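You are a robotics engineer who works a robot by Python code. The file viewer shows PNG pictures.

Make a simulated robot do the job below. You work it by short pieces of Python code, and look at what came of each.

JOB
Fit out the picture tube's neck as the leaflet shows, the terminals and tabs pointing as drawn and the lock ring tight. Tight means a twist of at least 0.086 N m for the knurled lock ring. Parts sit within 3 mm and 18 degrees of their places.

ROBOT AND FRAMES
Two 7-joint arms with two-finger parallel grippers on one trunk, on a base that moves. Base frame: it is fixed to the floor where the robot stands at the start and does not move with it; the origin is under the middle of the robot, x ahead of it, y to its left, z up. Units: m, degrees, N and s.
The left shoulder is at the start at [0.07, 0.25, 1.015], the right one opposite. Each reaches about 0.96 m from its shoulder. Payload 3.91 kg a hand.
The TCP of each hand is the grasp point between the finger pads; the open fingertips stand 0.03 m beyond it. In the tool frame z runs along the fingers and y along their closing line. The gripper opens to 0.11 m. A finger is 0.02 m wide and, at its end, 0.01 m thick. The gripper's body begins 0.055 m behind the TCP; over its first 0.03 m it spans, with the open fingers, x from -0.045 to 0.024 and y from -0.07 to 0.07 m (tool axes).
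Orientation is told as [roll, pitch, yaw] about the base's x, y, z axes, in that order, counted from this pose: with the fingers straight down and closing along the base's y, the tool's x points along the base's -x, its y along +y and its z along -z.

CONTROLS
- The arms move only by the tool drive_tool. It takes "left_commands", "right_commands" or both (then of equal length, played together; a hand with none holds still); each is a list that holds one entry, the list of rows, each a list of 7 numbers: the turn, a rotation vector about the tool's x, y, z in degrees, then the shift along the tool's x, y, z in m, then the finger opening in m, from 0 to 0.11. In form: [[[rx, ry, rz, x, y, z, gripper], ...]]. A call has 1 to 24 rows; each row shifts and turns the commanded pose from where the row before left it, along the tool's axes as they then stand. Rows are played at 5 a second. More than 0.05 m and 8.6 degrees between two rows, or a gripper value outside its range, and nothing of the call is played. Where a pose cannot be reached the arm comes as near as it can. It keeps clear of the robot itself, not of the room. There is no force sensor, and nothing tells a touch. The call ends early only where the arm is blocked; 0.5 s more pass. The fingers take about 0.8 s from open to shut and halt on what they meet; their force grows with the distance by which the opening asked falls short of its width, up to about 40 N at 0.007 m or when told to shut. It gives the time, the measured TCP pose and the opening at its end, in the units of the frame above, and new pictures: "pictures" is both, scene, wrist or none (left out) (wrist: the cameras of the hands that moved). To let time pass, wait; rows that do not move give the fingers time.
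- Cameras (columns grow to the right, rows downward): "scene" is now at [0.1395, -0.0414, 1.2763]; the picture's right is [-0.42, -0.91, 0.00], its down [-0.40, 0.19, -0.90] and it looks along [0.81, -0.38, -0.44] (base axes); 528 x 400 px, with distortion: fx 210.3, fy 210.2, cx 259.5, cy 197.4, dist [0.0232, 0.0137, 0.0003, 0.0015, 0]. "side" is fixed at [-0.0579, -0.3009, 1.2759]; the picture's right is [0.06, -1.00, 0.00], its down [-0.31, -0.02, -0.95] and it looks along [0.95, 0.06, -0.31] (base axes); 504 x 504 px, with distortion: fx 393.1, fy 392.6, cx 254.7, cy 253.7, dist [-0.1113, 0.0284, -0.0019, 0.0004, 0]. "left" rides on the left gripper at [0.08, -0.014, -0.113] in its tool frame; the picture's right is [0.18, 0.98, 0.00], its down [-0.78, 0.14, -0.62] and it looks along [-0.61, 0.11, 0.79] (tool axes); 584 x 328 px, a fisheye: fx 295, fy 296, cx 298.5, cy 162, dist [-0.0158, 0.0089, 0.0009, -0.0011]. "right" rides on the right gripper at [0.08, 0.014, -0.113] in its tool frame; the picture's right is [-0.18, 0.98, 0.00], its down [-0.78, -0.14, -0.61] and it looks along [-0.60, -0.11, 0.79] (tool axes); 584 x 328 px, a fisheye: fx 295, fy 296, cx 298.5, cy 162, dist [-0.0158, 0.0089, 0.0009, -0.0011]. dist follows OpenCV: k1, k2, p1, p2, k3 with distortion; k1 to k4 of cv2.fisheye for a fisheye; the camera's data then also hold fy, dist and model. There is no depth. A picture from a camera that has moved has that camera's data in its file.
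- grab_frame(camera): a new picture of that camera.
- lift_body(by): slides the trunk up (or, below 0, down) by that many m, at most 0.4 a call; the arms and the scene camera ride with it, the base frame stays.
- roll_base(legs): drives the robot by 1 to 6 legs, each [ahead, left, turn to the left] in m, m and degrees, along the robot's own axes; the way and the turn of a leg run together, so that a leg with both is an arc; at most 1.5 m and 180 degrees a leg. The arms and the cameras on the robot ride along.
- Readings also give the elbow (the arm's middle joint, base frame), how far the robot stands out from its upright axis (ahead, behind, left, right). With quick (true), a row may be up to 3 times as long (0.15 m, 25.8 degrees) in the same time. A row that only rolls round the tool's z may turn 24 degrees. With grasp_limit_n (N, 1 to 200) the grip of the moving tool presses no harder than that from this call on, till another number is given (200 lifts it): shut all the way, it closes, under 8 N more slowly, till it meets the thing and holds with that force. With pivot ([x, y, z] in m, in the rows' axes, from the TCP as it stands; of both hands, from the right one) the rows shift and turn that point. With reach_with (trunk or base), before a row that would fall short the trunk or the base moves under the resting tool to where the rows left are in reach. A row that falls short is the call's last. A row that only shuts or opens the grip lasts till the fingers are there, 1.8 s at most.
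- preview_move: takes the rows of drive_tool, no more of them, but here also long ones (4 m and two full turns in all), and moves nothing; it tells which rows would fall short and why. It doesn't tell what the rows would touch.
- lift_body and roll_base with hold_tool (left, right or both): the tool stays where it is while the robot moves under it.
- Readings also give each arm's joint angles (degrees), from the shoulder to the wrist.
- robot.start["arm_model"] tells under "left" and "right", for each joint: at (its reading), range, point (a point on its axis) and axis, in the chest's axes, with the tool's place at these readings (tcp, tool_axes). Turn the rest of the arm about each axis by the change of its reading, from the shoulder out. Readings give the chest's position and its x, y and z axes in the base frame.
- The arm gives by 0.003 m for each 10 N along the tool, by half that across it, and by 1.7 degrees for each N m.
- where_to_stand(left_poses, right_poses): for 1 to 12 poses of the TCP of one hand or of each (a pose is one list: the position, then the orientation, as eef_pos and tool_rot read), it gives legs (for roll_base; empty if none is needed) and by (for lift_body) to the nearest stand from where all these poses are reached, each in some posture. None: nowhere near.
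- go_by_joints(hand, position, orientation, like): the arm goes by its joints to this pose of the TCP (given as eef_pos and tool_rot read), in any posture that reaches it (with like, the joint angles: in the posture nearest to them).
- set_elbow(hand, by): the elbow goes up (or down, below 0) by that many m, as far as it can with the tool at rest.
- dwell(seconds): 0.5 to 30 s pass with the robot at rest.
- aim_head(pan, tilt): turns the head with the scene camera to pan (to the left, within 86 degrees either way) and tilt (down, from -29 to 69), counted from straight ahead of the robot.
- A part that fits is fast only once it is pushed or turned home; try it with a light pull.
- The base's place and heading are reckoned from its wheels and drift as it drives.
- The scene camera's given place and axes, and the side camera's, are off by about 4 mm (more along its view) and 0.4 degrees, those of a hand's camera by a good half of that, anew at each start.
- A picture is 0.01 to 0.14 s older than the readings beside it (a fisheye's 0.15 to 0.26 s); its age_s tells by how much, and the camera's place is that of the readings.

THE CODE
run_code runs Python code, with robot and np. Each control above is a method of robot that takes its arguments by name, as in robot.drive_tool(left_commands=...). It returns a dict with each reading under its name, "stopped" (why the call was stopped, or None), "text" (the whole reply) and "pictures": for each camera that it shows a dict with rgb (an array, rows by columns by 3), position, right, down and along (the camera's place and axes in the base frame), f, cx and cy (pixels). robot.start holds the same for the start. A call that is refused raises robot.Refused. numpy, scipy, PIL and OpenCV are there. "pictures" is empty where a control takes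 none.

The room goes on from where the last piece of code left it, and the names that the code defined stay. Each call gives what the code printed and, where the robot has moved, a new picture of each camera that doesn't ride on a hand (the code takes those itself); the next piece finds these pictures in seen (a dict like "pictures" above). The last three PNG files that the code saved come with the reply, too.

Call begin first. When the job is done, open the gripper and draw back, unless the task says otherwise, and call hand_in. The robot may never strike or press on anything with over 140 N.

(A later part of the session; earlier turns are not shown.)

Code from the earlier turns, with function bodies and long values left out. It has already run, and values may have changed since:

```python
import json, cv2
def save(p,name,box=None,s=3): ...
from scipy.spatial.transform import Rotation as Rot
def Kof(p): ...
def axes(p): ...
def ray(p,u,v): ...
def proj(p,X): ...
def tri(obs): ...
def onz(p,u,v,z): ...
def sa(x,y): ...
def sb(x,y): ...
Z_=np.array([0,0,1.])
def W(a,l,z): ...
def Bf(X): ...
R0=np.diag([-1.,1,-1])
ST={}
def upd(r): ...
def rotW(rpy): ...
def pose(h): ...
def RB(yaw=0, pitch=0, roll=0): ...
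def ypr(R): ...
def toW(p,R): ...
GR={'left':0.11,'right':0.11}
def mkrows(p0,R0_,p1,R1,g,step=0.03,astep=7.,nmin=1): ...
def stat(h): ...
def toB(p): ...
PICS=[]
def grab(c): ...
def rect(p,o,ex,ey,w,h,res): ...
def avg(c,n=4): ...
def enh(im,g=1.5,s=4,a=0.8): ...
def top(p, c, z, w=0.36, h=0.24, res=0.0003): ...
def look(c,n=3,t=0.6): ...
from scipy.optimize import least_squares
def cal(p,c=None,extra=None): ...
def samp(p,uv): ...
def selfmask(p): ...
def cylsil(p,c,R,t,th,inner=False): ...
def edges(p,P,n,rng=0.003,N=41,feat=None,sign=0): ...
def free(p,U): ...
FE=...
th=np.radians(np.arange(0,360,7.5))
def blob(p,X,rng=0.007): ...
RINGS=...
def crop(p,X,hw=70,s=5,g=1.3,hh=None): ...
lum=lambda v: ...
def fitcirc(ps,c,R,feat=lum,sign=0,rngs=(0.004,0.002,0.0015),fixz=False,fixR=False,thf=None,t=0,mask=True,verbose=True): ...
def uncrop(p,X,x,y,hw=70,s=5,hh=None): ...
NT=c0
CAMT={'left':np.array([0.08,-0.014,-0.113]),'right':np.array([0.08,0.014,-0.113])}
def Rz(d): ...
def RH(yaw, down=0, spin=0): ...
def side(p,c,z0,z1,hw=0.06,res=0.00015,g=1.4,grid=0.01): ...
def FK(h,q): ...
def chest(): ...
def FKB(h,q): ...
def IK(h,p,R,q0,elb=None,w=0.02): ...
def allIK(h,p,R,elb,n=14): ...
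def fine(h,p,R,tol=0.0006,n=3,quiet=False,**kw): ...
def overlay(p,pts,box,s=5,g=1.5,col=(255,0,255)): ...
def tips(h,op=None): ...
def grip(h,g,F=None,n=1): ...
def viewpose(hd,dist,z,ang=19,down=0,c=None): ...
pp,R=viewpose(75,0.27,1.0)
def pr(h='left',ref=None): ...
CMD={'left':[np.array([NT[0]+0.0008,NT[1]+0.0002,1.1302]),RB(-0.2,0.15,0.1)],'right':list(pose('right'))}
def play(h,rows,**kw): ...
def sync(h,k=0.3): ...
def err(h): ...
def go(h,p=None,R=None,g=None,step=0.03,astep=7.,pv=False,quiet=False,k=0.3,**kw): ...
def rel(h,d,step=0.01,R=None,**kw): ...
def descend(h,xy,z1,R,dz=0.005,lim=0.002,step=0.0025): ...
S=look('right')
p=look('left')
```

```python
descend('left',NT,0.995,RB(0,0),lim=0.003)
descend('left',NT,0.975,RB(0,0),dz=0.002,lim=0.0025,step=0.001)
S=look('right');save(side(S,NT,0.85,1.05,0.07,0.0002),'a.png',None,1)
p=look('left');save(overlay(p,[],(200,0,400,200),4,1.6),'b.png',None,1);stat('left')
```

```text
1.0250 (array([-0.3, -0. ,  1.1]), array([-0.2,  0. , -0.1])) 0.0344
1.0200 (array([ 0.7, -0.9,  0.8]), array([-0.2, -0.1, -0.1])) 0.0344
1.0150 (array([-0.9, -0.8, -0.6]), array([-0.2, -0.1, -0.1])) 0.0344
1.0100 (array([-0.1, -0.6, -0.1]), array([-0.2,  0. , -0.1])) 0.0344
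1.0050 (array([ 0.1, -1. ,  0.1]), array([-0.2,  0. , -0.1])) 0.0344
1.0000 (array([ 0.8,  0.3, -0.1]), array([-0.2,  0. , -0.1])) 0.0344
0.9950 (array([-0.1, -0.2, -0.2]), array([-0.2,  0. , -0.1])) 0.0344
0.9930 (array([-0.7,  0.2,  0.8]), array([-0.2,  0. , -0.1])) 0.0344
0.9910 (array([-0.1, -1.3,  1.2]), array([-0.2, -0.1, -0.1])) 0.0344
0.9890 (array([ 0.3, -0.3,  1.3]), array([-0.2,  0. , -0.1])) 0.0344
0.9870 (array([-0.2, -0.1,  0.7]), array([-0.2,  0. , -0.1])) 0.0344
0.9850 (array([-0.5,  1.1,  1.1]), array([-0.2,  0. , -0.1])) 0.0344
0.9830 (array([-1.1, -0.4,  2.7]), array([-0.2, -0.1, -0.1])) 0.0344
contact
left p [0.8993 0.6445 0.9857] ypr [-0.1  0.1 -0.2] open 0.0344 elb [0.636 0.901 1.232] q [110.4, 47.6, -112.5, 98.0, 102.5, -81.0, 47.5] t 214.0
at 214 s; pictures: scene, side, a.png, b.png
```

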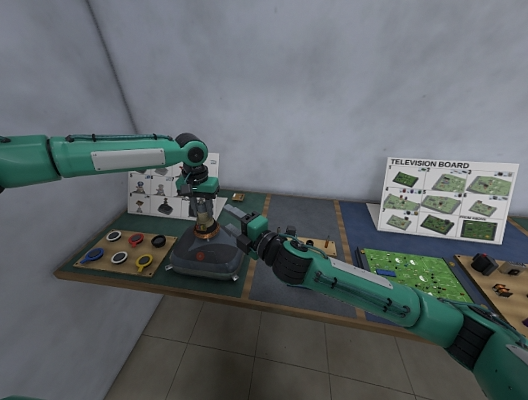

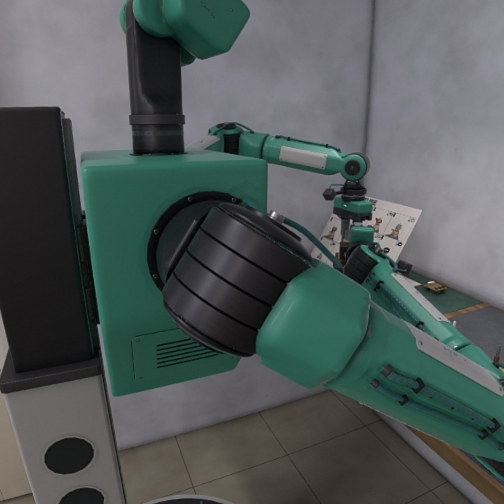

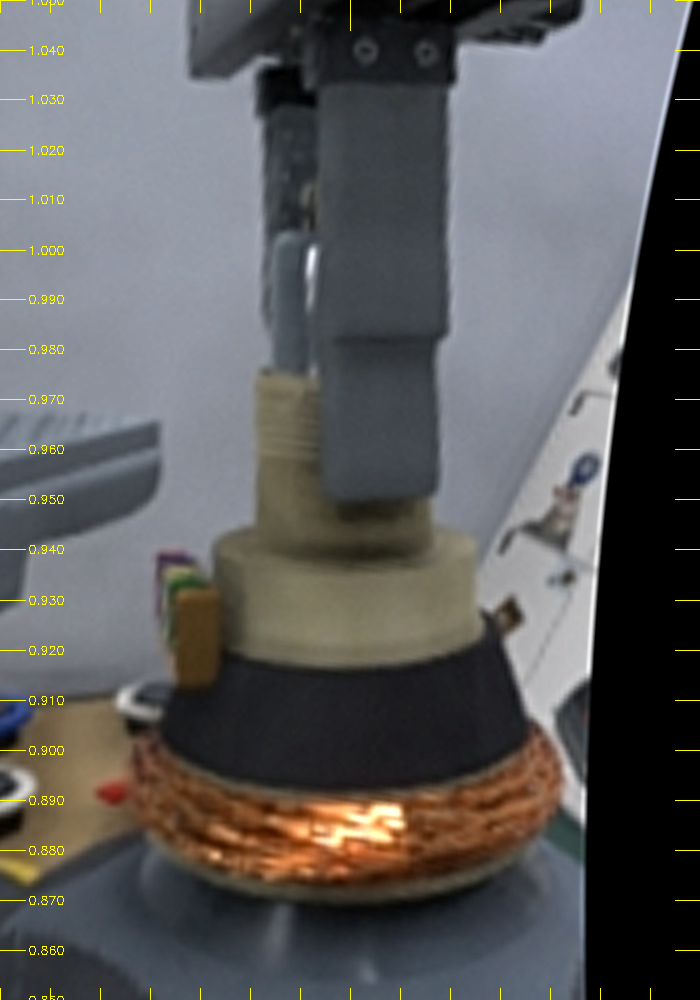

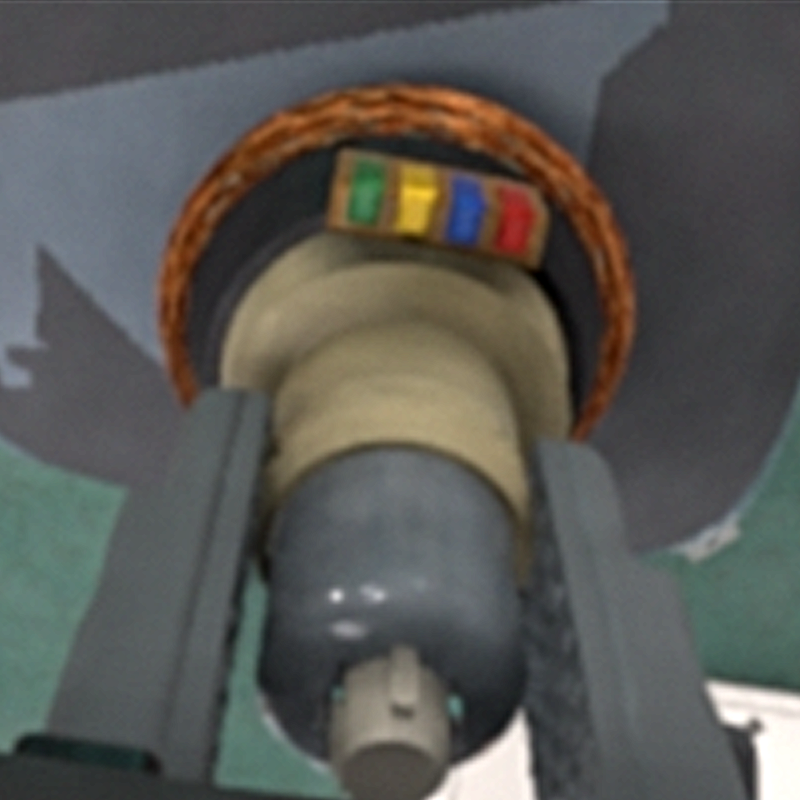

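```python
def sidegray(p,ref,c,z0,z1,x0,x1,res=0.0002):
    ref=cal(ref);q=dict(ref);q['rgb']=p['rgb']
    d=np.array([c[0],c[1],0])-ref['position']*[1,1,0];d/=np.linalg.norm(d);ex_=np.cross(d,Z_)
    return rect(q,np.array([c[0],c[1],z1])+ex_*x0,ex_,[0,0,-1],x1-x0,z1-z0,res).astype(np.float32)
def track(p0,p1,z0,z1,x0,x1,m=0.008,res=0.0002,c=None):
    c=NT if c is None else c
    a=sidegray(p0,p0,c,z0,z1,x0,x1,res);b=sidegray(p1,p0,c,z0-m,z1+m,x0-m,x1+m,res)
    s=cv2.matchTemplate(b,a,cv2.TM_CCOEFF_NORMED);i,j=np.unravel_index(s.argmax(),s.shape)
    def sub(v,k): return k+(0.5*(v[k-1]-v[k+1])/(v[k-1]-2*v[k]+v[k+1]) if 0<k<len(v)-1 else 0)
    return np.array([sub(s[i],j)*res-m,m-sub(s[:,j],i)*res])*1e3,round(float(s.max()),3)
S0_=S
for k in range(4):
    rel('left',[0,0,-0.0015],step=0.001);S=look('right',2)
    print('%.4f'%CMD['left'][0][2],err('left'),'yoke',track(S0_,S,0.905,0.945,-0.04,0.03)[0].round(2),'finger',track(S0_,S,1.025,1.05,-0.005,0.025)[0].round(2),'neck',track(S0_,S,0.995,1.012,-0.018,-0.008,0.003)[0].round(2))
    if err('left')[0][2]>5.5: break
```

```text
0.9815 (array([-1.1, -0.3,  4.2]), array([-0.2, -0.1, -0.1])) yoke [ 0.16 -0.18] finger [ 0.12 -0.39] neck [ 0.15 -0.23]
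0.9800 (array([-1.1, -0.4,  5.7]), array([-0.2, -0.1, -0.1])) yoke [ 0.26 -0.31] finger [ 0.25 -0.58] neck [ 0.29 -0.43]
at 216 s; pictures: scene, side
```

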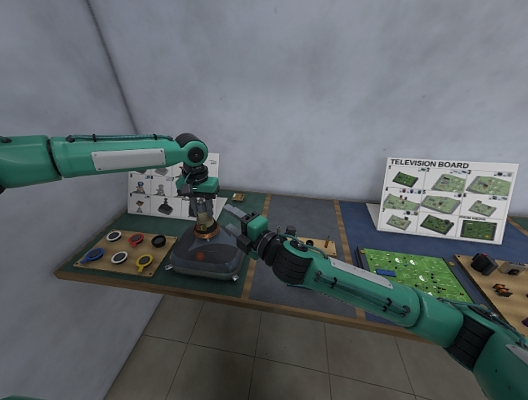

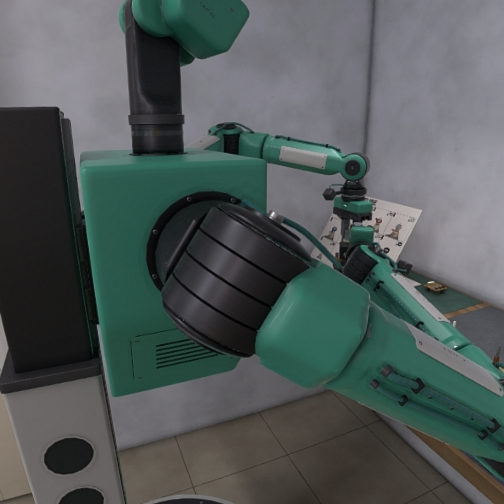

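```python
go('left',[NT[0],NT[1],0.985],RB(0,0),k=0,step=0.002)
grip('left',0.05)
go('left',[NT[0],NT[1],0.988],RB(0,0),k=0,step=0.002)
grip('left',0.0,5,n=3);upd(robot.dwell(seconds=1));stat('left')
S0_=look('right',2)
for k in range(8):
    rel('left',[0,0,-0.001],step=0.001);S=look('right',2,0.5)
    y=track(S0_,S,0.905,0.94,-0.04,0.03)[0];f=track(S0_,S,1.025,1.05,-0.005,0.025,m=0.01)[0]
    print(k+1,err('left')[0],'yoke',y.round(2),'finger',f.round(2),'lag',round(k+1+f[1]*0.89-y[1],2),ST['left_opening'])
```

```text
(array([-1.1, -0.3,  0.7]), array([-0.2, -0.1, -0.1])) left p [0.8993 0.6446 0.9857] ypr [-0.1  0.1 -0.2] open 0.0344 elb [0.637 0.9   1.23 ] q [110.4, 47.7, -112.3, 98.0, 102.5, -81.1, 47.5] t 217.2  
left p [0.9008 0.645  0.9871] ypr [-0.1 -0.  -0.3] open 0.0504 elb [0.637 0.9   1.23 ] q [110.3, 47.7, -112.3, 98.0, 102.5, -81.1, 47.5] t 218.3  
(array([ 1. , -0. ,  0.1]), array([-0.3,  0. , -0.1])) left p [0.9014 0.6448 0.9881] ypr [-0.1 -0.  -0.3] open 0.0504 elb [0.635 0.9   1.233] q [110.4, 47.7, -112.1, 97.9, 102.6, -81.3, 47.4] t 219.0  
left p [0.9013 0.6447 0.988 ] ypr [-0.2 -0.  -0.1] open 0.0345 elb [0.634 0.895 1.232] q [111.4, 47.5, -113.3, 98.0, 103.2, -80.9, 47.4] t 221.9  
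left p [0.9012 0.6447 0.988 ] ypr [-0.2 -0.  -0.1] open 0.0345 elb [0.634 0.895 1.232] q [111.4, 47.5, -113.3, 98.0, 103.2, -80.9, 47.4] t 222.9  
1 [ 0.8 -0.1  1. ] yoke [ 0.07 -0.03] finger [ 0.06 -0.07] lag 0.97 0.0345
2 [ 0.8 -0.1  2. ] yoke [ 0.11 -0.03] finger [ 0.1  -0.06] lag 1.98 0.0345
3 [ 0.8 -0.2  3. ] yoke [ 0.21 -0.06] finger [ 0.17 -0.07] lag 3.0 0.0345
4 [-0.1 -0.8  4.2] yoke [ 0.24 -0.11] finger [ 0.08 -0.72] lag 3.48 0.0346
5 [-0.  -0.9  4.8] yoke [ 0.46 -0.2 ] finger [ 0.43 -1.39] lag 3.97 0.0346
6 [ 0.6 -0.5  4.7] yoke [ 0.43 -0.32] finger [ 0.62 -3.2 ] lag 3.47 0.0344
7 [0.6 0.5 4.2] yoke [ 0.27 -0.2 ] finger [ 0.4  -4.05] lag 3.59 0.0346
8 [0.4 0.2 5.4] yoke [ 0.3  -0.27] finger [-0.03 -5.09] lag 3.74 0.0344
at 231 s; pictures: scene, side
```

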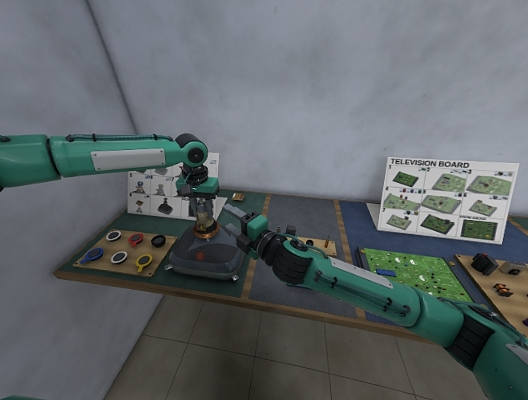

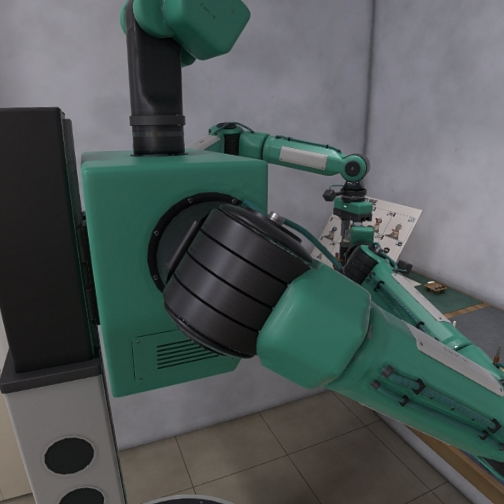

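```python
go('left',[NT[0],NT[1],0.984],RB(0,0),k=0,step=0.002)
grip('left',0.075,10)
go('left',[NT[0],NT[1],1.075],RB(0,0),step=0.02)
p=look('left');save(enh(top(cal(p),NT,0.936,0.14,0.14,0.0002),1.4,5),'a.png',None,1)
S=look('right');save(side(S,NT,0.85,1.03,0.07,0.0002),'b.png',None,1);SY=S
go('left',[0.915,0.80,1.09],RB(10,0))
c=RINGS['red'];go('left',[c[0],c[1],1.0],RB(23,0));go('left',[c[0],c[1],0.84],RB(23,0))
p=look('left');print(fitcirc([p],c[:3],c[3],feat=FE['red'],sign=-1,fixz=True,t=0.003));
save(enh(top(cal(p),c,0.784,0.12,0.12,0.0002),1.4,5),'c.png',None,1)
```

```text
(array([0.4, 0.2, 1.4]), array([-0. ,  0. , -0.2])) left p [0.9008 0.645  0.9854] ypr [-0.2 -0.   0. ] open 0.0344 elb [0.633 0.9   1.235] q [110.9, 47.5, -113.2, 98.1, 102.8, -80.6, 47.4] t 231.2  
left p [0.8994 0.646  0.9847] ypr [-0.2 -0.  -0.1] open 0.0745 elb [0.633 0.9   1.235] q [110.9, 47.5, -113.2, 97.9, 102.9, -80.7, 47.2] t 232.5  
(array([-0. ,  0.6, -1.2]), array([-0.1,  0. , -0.2])) left p [0.9004 0.6455 1.0738] ypr [-0.2 -0.  -0.1] open 0.0745 elb [0.626 0.898 1.263] q [117.1, 46.9, -109.2, 95.1, 108.1, -89.4, 45.7] t 234.1  
(array([-0.3, -0.3,  0.6]), array([-0. ,  0.2, -0.2])) left p [0.9147 0.7997 1.0906] ypr [ 9.8 -0.2  0. ] open 0.0745 elb [0.572 0.943 1.25 ] q [119.9, 57.1, -112.3, 85.2, 105.4, -94.6, 36.5] t 236.9  
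(array([-0.3, -0.5,  1. ]), array([-0.3,  0.1,  0.1])) left p [0.918  0.9547 1.001 ] ypr [23.1 -0.2 -0.2] open 0.0745 elb [0.546 0.975 1.203] q [112.9, 64.4, -116.4, 71.9, 101.0, -87.8, 28.9] t 238.7  
(array([-1.6, -0.7,  0.6]), array([-0.1,  0.2,  0.1])) left p [0.9166 0.9545 0.8406] ypr [23.1 -0.2  0. ] open 0.0745 elb [0.562 0.969 1.157] q [96.8, 63.3, -118.4, 70.7, 100.7, -70.0, 28.7] t 240.5  
circle [0.9181 0.956  0.784 ] R 0.0261 [(45, 0.19)]
(array([0.9181, 0.956 , 0.784 ]), np.float64(0.02614784709896893))
at 241 s; pictures: scene, side, a.png, b.png, c.png
```

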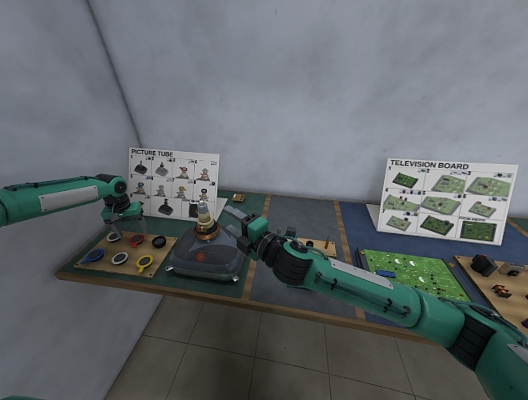

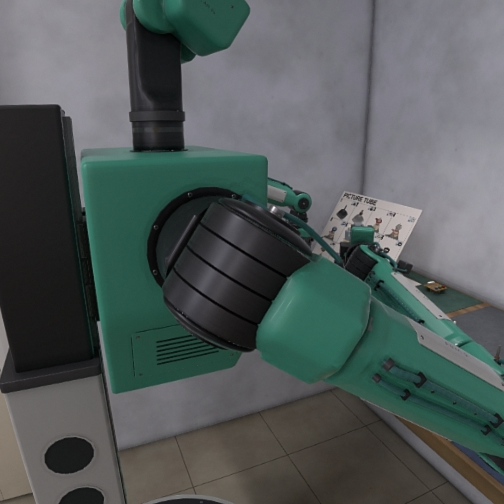

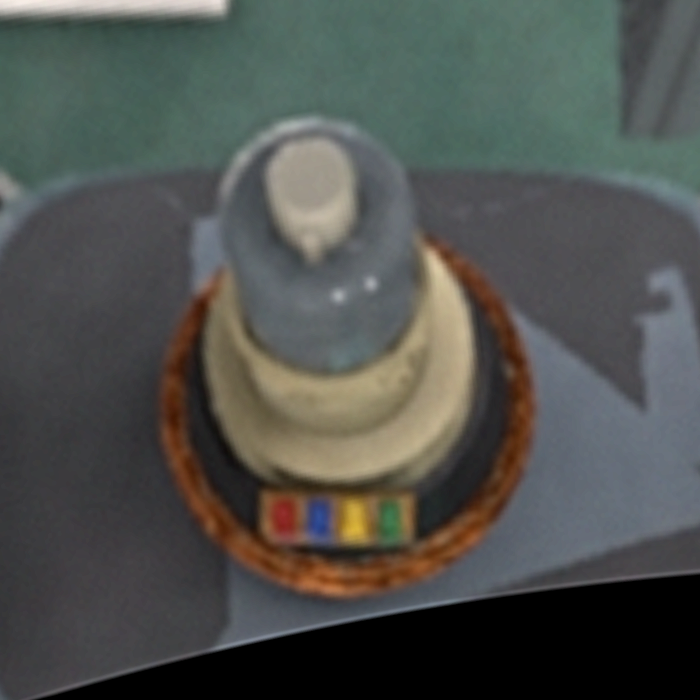

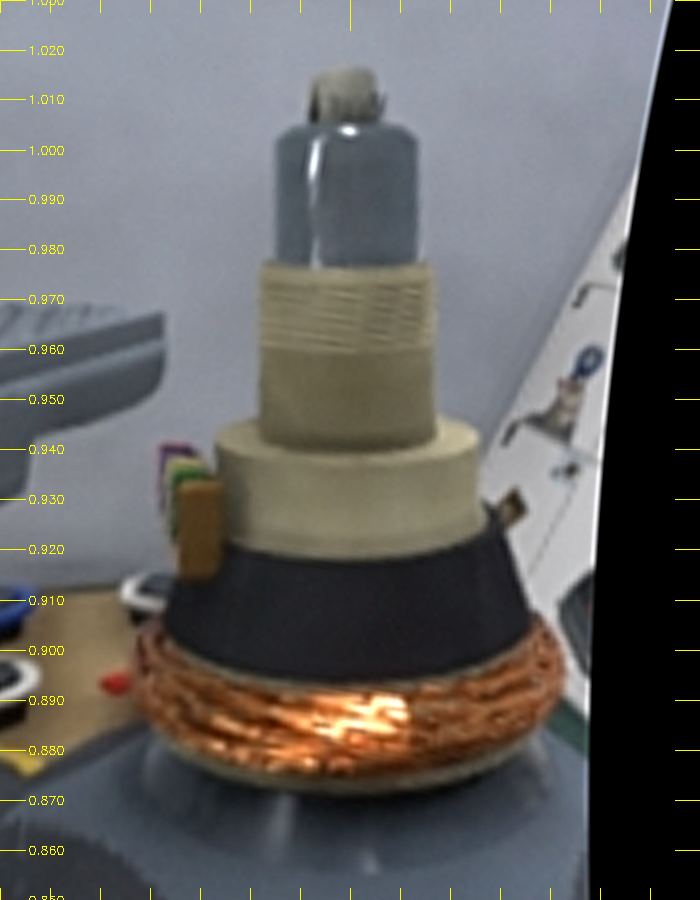

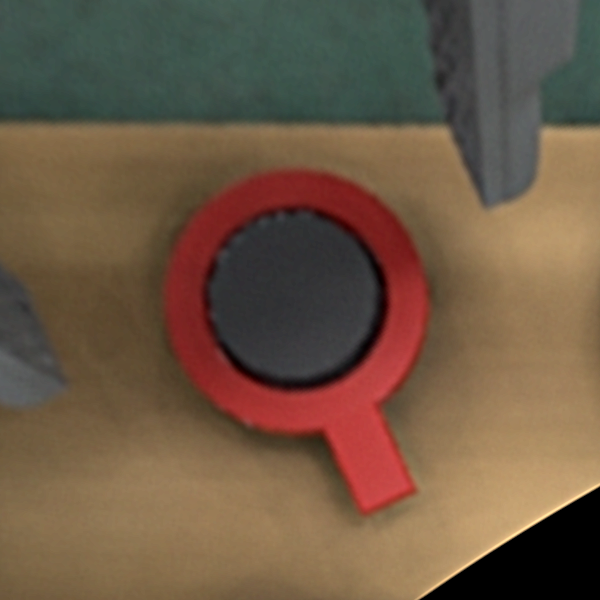

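```python
c=np.array([0.9182,0.9555])
go('left',[c[0],c[1],0.822],RB(24.5,0),step=0.01,g=0.068)
go('left',[c[0],c[1],0.8085],RB(24.5,0),step=0.005,k=0)
G0=look('left')
grip('left',0.0,10);G1=look('left')
rel('left',[0,0,0.025],step=0.004);G2=look('left');stat('left')
save(np.hstack([overlay(p,[],(200,30,410,200),2.4,1.6) for p in(G0,G1,G2)]),'a.png',None,1)
```

```text
(array([-0.5,  0. ,  0.1]), array([-0.2,  0. , -0.3])) left p [0.9177 0.9555 0.8221] ypr [24.2 -0.1 -0.2] open 0.0678 elb [0.568 0.968 1.145] q [95.0, 62.8, -117.6, 69.5, 100.9, -69.0, 29.4] t 242.0  
(array([ 0.4, -0.2,  1.8]), array([-0. , -0.1, -0. ])) left p [0.9186 0.9553 0.8103] ypr [24.5  0.1 -0.1] open 0.0678 elb [0.572 0.964 1.136] q [93.4, 62.4, -117.4, 69.2, 100.6, -67.6, 29.9] t 243.7  
left p [0.919  0.9555 0.8108] ypr [24.5  0.1  0. ] open 0.0498 elb [0.572 0.964 1.136] q [93.3, 62.3, -117.3, 69.1, 100.5, -67.7, 29.8] t 247.3  
left p [0.92   0.9545 0.8341] ypr [24.5  0.1  0. ] open 0.0498 elb [0.564 0.968 1.146] q [95.4, 63.2, -116.3, 70.2, 99.8, -70.5, 30.3] t 250.3
at 250 s; pictures: scene, side, a.png
```

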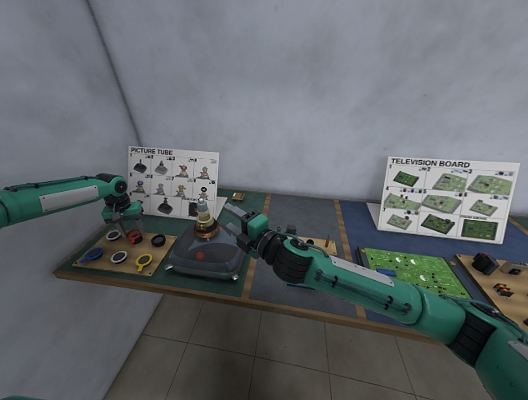

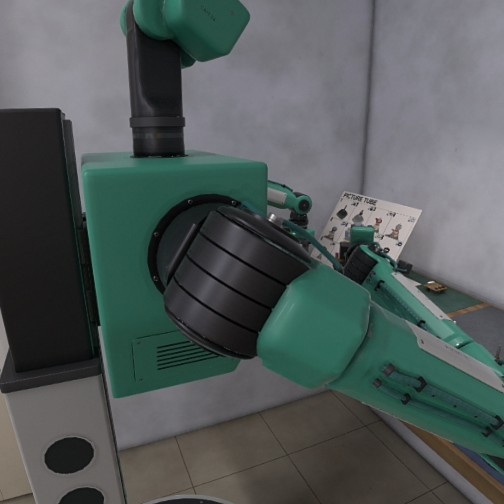

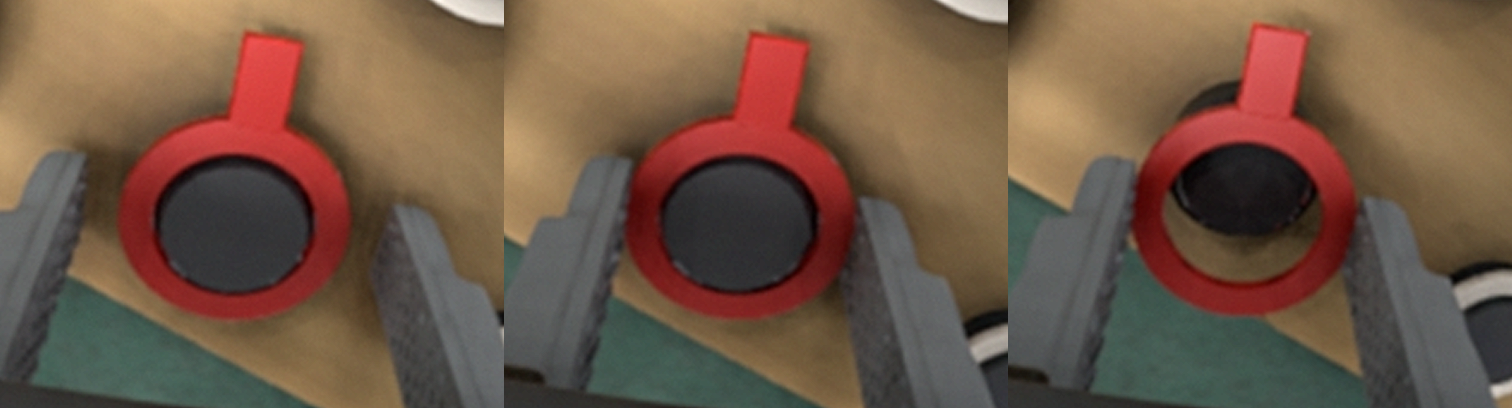

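```python
def toolpic(p):
    # picture with camera pose in the tool frame (nominal mount + calibration); z up like bench, tool at yaw 0, TCP at origin
    h=p['cam'];q=dict(p);q.pop('caled',None);sg=1 if h=='left' else -1
    q['position']=R0@CAMT[h];M=R0@CAMR[h];q['right'],q['down'],q['along']=M.T;return cal(q)
# mean camera axes in tool frame
CAMR={}
for h in('left','right'):
    Ms=[p['tool'][1].T@axes(p) for p in PICS if p['cam']==h and 'tool' in p][-25:];U,_,Vt=np.linalg.svd(np.mean(Ms,0));CAMR[h]=U@Vt
    ts=np.array([p['tool'][1].T@(p['position']-p['tool'][0]) for p in PICS if p['cam']==h and 'tool' in p][-25:]);print(h,ts.mean(0),ts.std(0),CAMR[h].T)
def fittilt(p,c,R,Ri,feat,t=0.004,n0=(0,0),fixR=True):
    q=toolpic(p);x=np.array([*c,*n0,Ri],float)
    def model(x,tt,RR,inner):
        Rt=Rot.from_rotvec([x[3],x[4],0]).as_matrix();n=np.stack([np.cos(tt),np.sin(tt),0*tt],1)@Rt.T;P=x[:3]+RR*n
        f=((q['position']-P)*n).sum(1)>0
        return P-t*(f if not inner else ~f)[:,None]*Rt[:,2],n,Rt[:,2]
    for rng in(0.004,0.002,0.0015):
        ob=[]
        for RR,inner in((R,False),(x[5],True)):
            P,n,_=model(x,th,RR,inner);U,ok,b,v=edges(q,P,n,rng,feat=feat,sign=1 if inner else -1);ok&=b>0.4*np.percentile(b,75);ob.append((th[ok],U[ok],inner))
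        def f(x):
            o=[]
            for tt,U,inner in ob:
                P,n,zz=model(x,tt,x[5] if inner else R,inner);u=proj(q,P);tg=proj(q,P+1e-4*np.cross(zz,n))-u;tg/=np.linalg.norm(tg,axis=1)[:,None];o.append(((U-u)*np.stack([tg[:,1],-tg[:,0]],1)).sum(1))
            return np.concatenate(o)
        so=least_squares(f,x,loss='cauchy',f_scale=0.4,x_scale=[.001]*3+[.03]*2+[.001]);x=so.x
    print('centre mm',(x[:3]*1e3).round(1),'tilt',np.degrees(x[3:5]).round(1),'Ri',round(x[5]*1e3,2),'res',np.median(abs(so.fun)).round(2));return x
for G in(G0,G1,G2): fittilt(G,[0,0,-0.025],0.026,0.018,FE['red'])
go('left',[0.915,0.955,1.075],RB(20,0),step=0.025)
go('left',[NT[0],NT[1],1.075],RB(-90,0),astep=6)
go('left',[NT[0],NT[1],1.055],RB(-90,0),step=0.01)
S=look('right');save(side(S,NT,0.96,1.07,0.06,0.00012),'a.png',None,1)
G=look('left');fittilt(G,[0,0,-0.025],0.026,0.018,FE['red']);save(overlay(G,[],(200,0,400,200),4,1.6),'b.png',None,1)
```

```text
left [ 0.0802 -0.0146 -0.1126] [0.0007 0.0009 0.0009] [[ 0.1784  0.984  -0.0002]
 [-0.7754  0.1405 -0.6157]
 [-0.6058  0.11    0.788 ]]
right [ 0.079   0.0151 -0.1136] [0.0006 0.0007 0.0004] [[-0.1798  0.9837 -0.001 ]
 [-0.7768 -0.1427 -0.6134]
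 [-0.6035 -0.1095  0.7898]]
centre mm [  0.1   0.5 -24.5] tilt [0.3 1.7] Ri 18.28 res 0.36
centre mm [  0.2   0.7 -24.7] tilt [0.2 2. ] Ri 18.41 res 0.46
centre mm [  0.2   1.  -29.1] tilt [ 0.3 -5.2] Ri 18.56 res 0.35
(array([ 0.8, -1. ,  1.6]), array([ 0. , -0.3,  0.1])) left p [0.9158 0.954  1.0766] ypr [20.1  0.3 -0.1] open 0.0498 elb [0.546 0.969 1.218] q [117.8, 63.6, -111.7, 70.1, 100.0, -96.9, 25.9] t 252.7  
(array([ 2.3, -0.3,  1.7]), array([0.1, 0. , 0.2])) left p [0.9027 0.6446 1.0767] ypr [-89.8  -0.1   0. ] open 0.0498 elb [0.631 0.898 1.248] q [114.1, 47.2, -104.1, 94.5, 106.1, -92.6, -43.2] t 257.0  
(array([ 1.7, -1.9,  0.8]), array([ 0. , -0.1,  0.3])) left p [0.9021 0.643  1.0558] ypr [-89.7  -0.    0.1] open 0.0498 elb [0.631 0.901 1.24 ] q [112.4, 47.7, -104.4, 95.7, 104.7, -90.9, -42.5] t 257.9  
centre mm [  0.    0.8 -28.9] tilt [ 1.4 -5.6] Ri 18.68 res 0.24
at 259 s; pictures: scene, side, a.png, b.png
```

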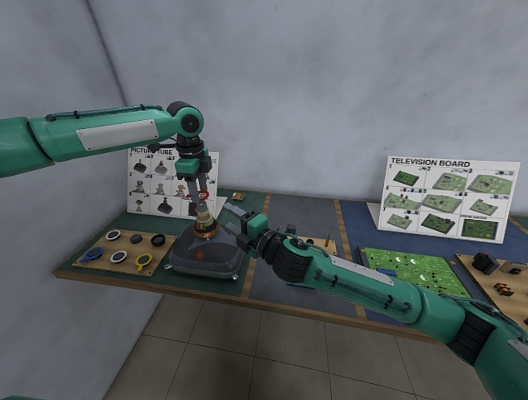

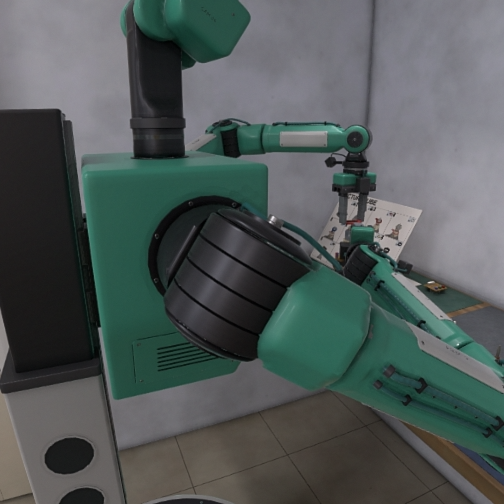

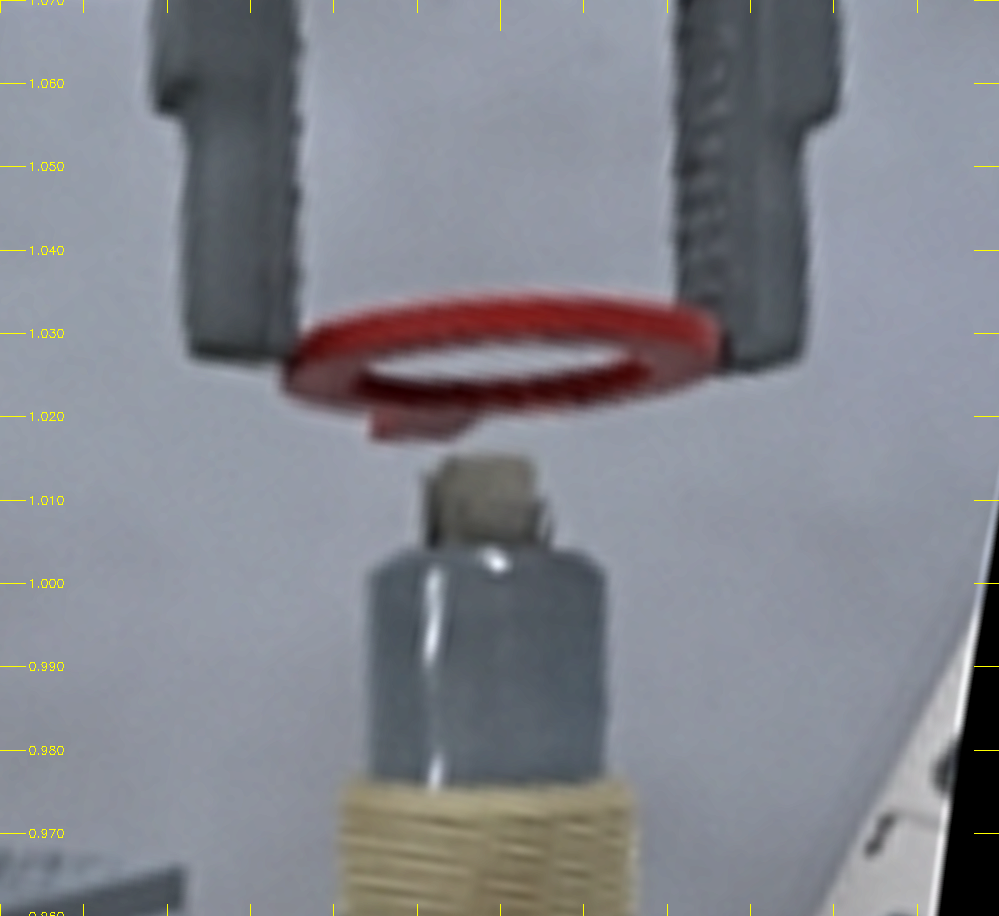

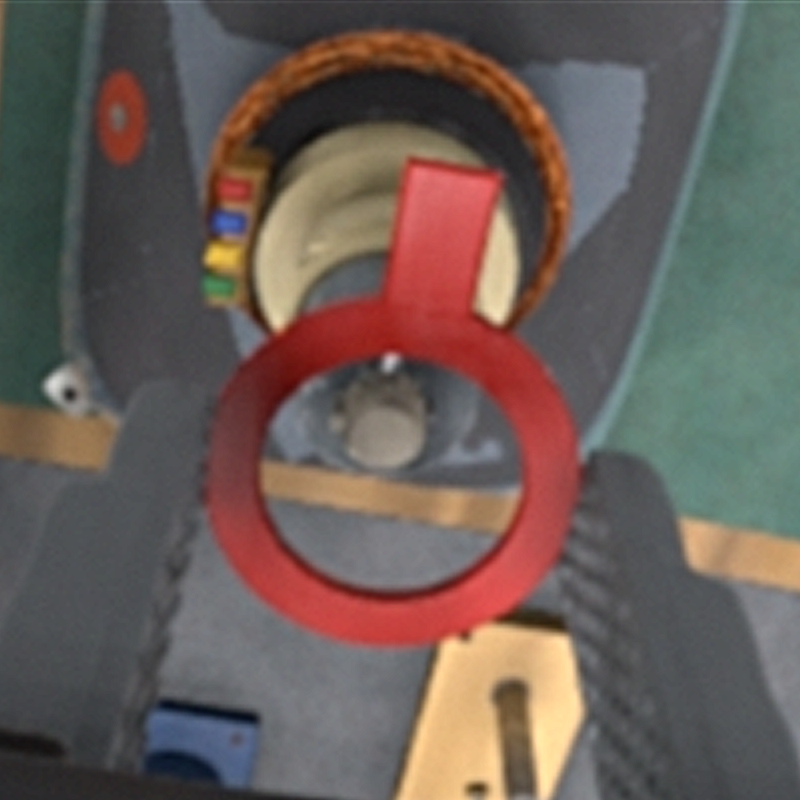

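```python
q=toolpic(G);print('spigot in tool',onz(q,200+386/4,436/4,-0.0405)*1e3)
xy=NT[:2]+[-0.0013,0.0003]
go('left',[*xy,1.053],RB(-90,0),step=0.003,k=0)
go('left',[*xy,1.02],RB(-90,0),step=0.004,k=0)
S=look('right');save(side(S,NT,0.93,1.04,0.06,0.00012),'a.png',None,1)
G=look('left');fittilt(G,[0,0,-0.029],0.026,0.018,FE['red']);save(overlay(G,[],(200,0,400,200),4,1.6),'b.png',None,1)
```

```text
spigot in tool [ -1.4406  -0.2409 -40.5   ]
(array([ 0.8, -0.3,  0.2]), array([ 0.1, -0.1, -0.2])) left p [0.8999 0.6448 1.0532] ypr [-90.2  -0.1   0.1] open 0.0498 elb [0.626 0.903 1.237] q [112.2, 48.2, -104.4, 96.4, 104.5, -90.7, -42.8] t 259.7  
(array([-0.7,  0.6, -1.2]), array([ 0.1, -0.1, -0.2])) left p [0.8984 0.6457 1.0188] ypr [-90.2  -0.1   0.1] open 0.0498 elb [0.629 0.907 1.223] q [110.1, 48.6, -106.2, 97.5, 102.7, -87.4, -42.4] t 262.1  
centre mm [ -0.1   0.8 -28.6] tilt [ 1.5 -5.1] Ri 18.66 res 0.19
at 263 s; pictures: scene, side, a.png, b.png
```

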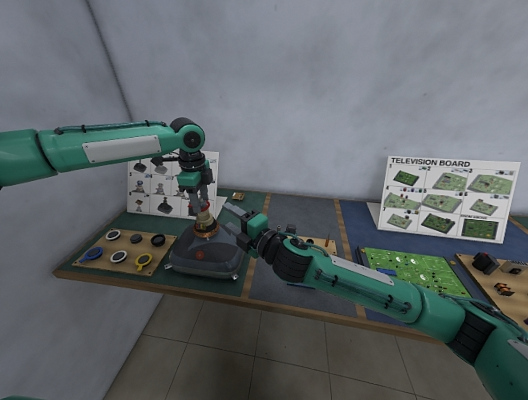

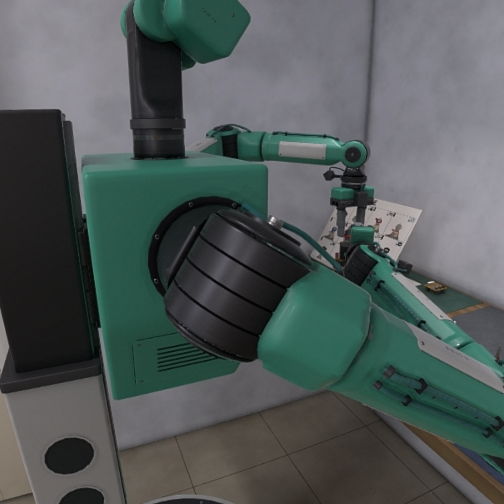

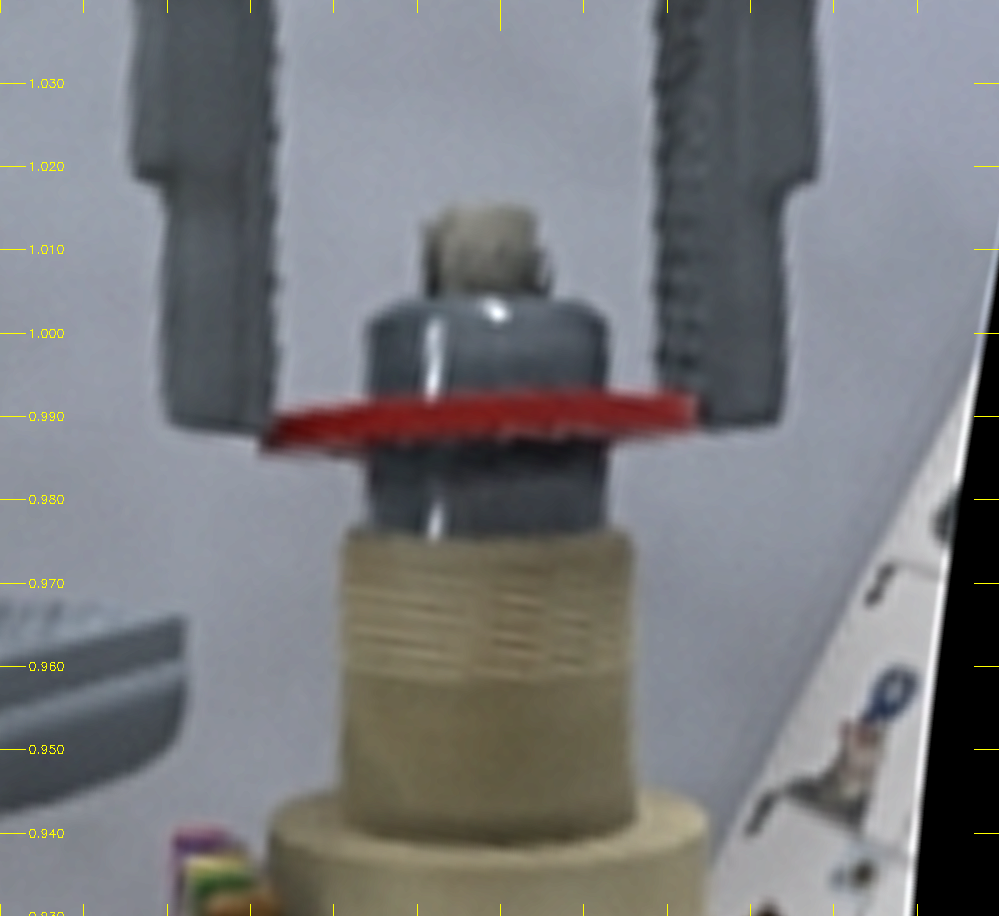

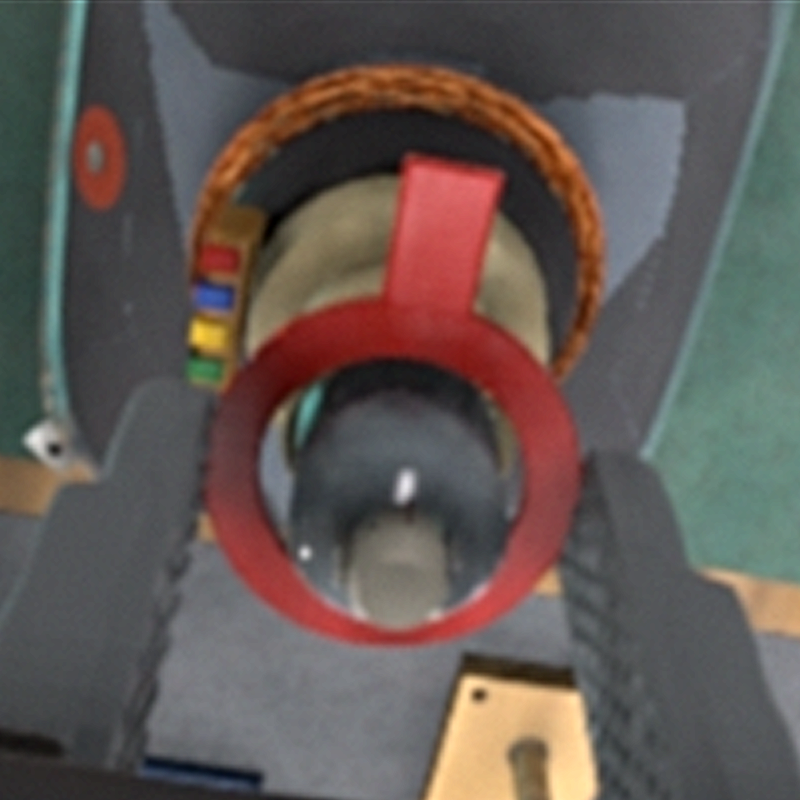

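```python
q=toolpic(G);print('spigot in tool',onz(q,200+398/4,592/4,-0.004)*1e3)
print(fitcirc([q],[0,0,0.9415-1.0195],0.0262,fixz=True,fixR=True,mask=False,thf=lambda p,c:np.radians(np.arange(140,221,4.)),sign=-1,rngs=(0.003,0.002)))
print(fitcirc([q],[0,0,0.8945-1.0195],0.0435,feat=lambda v:v[...,0]-v[...,2],fixz=True,mask=False,thf=lambda p,c:np.radians(np.arange(90,271,4.)),sign=-1,rngs=(0.003,0.002)))
xy=xy+[0.0010,0]
go('left',[*xy,1.012],RB(-90,0),step=0.002,k=0)
S=look('right');save(side(S,NT,0.93,1.04,0.06,0.00012),'a.png',None,1)
G=look('left');save(overlay(G,[],(200,0,400,200),4,1.6),'b.png',None,1)
```

```text
spigot in tool [ 0.098  1.701 -4.   ]
circle [-0.0038  0.0005 -0.078 ] R 0.0262 [(11, 0.22)]
(array([-0.0038,  0.0005, -0.078 ]), 0.0262)
circle [ 0.0023  0.0022 -0.125 ] R 0.0439 [(46, 0.14)]
(array([ 0.0023,  0.0022, -0.125 ]), np.float64(0.04386523814201805))
(array([-0.1,  0.7,  0.1]), array([ 0.1, -0.1, -0.2])) left p [0.9    0.6459 1.0121] ypr [-90.2  -0.1   0.1] open 0.0498 elb [0.631 0.903 1.222] q [109.3, 48.5, -106.3, 97.5, 102.2, -86.8, -42.4] t 264.7
at 266 s; pictures: scene, side, a.png, b.png
```

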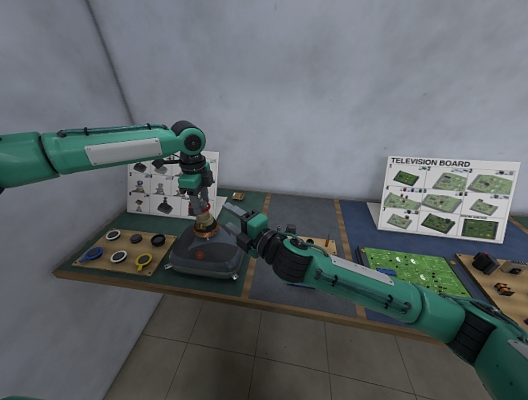

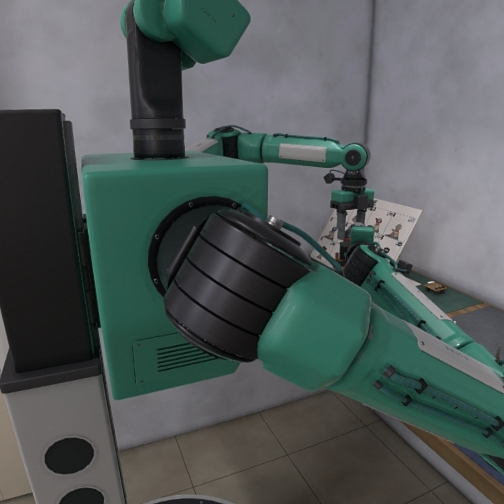

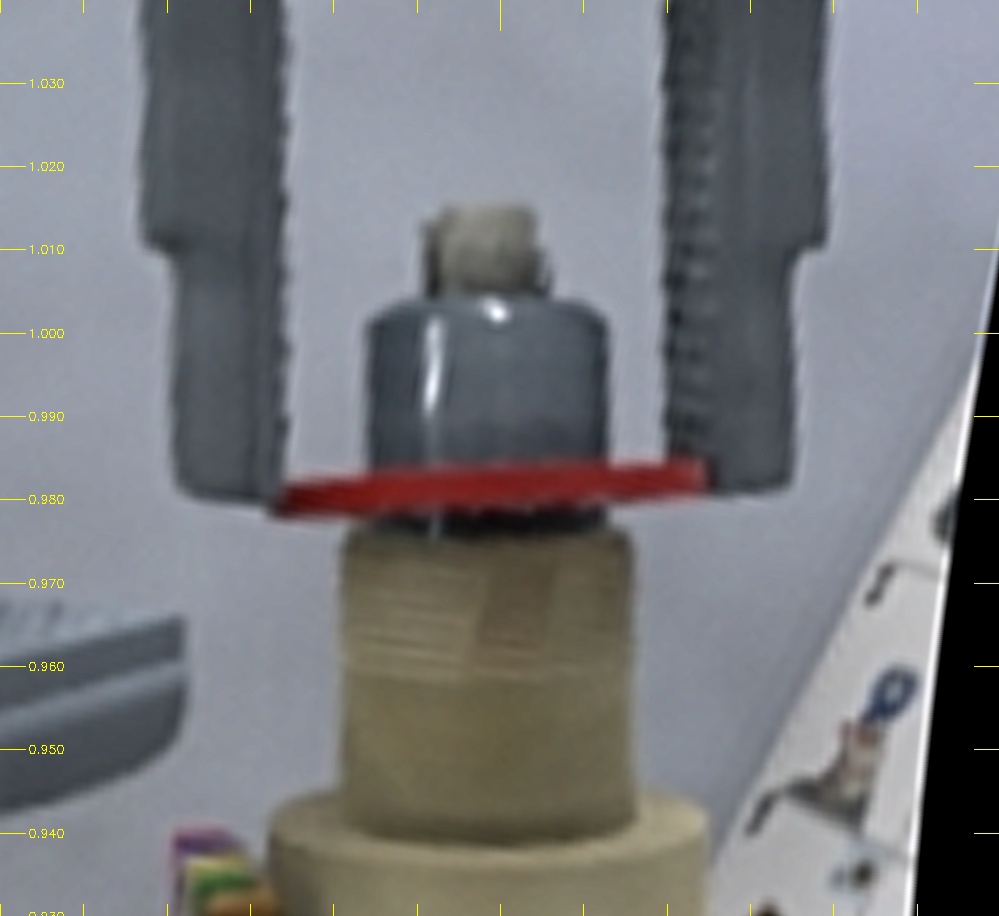

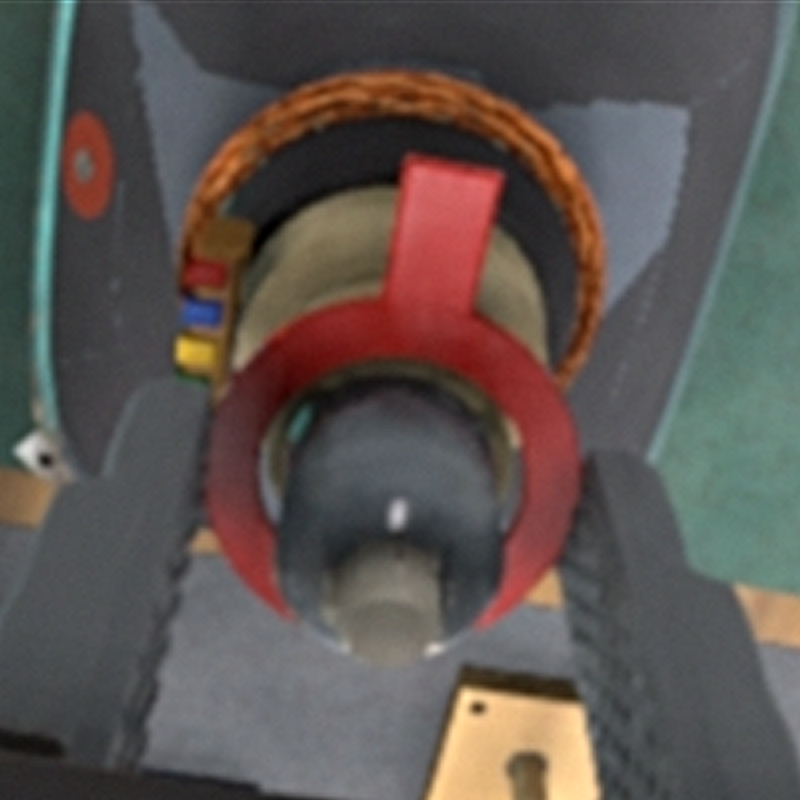

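```python
descend('left',xy,1.0,RB(-90,0),dz=0.004,lim=0.0025,step=0.001)
S=look('right');a=side(S,NT,0.92,1.04,0.06,0.00017)
ok=descend('left',xy,0.977,RB(-90,0),dz=0.006,lim=0.0025,step=0.002)
S=look('right');save(np.hstack([a,side(S,NT,0.92,1.04,0.06,0.00017)]),'a.png',None,1)
G=look('left');save(overlay(G,[],(200,0,400,200),4,1.6),'b.png',None,1)
```

```text
1.0080 (array([-1.1,  1.4, -0.2]), array([ 0.1, -0.1, -0.2])) 0.0498
1.0040 (array([ 0.2, -0.7,  0.7]), array([ 0.1, -0.1, -0.2])) 0.0498
1.0000 (array([ 0.3, -0.3, -0.2]), array([ 0.1, -0.1, -0.2])) 0.0498
0.9940 (array([-0.6, -0.7,  0.2]), array([ 0.1, -0.1, -0.2])) 0.0498
0.9880 (array([ 0.1,  1.7, -0.7]), array([ 0.1, -0.1, -0.2])) 0.0498
0.9820 (array([-0.5,  0.2, -0.6]), array([ 0.1, -0.1, -0.2])) 0.0498
0.9770 (array([ 0.1, -0.2,  2. ]), array([ 0.1, -0.2, -0.2])) 0.0498
at 275 s; pictures: scene, side, a.png, b.png
```

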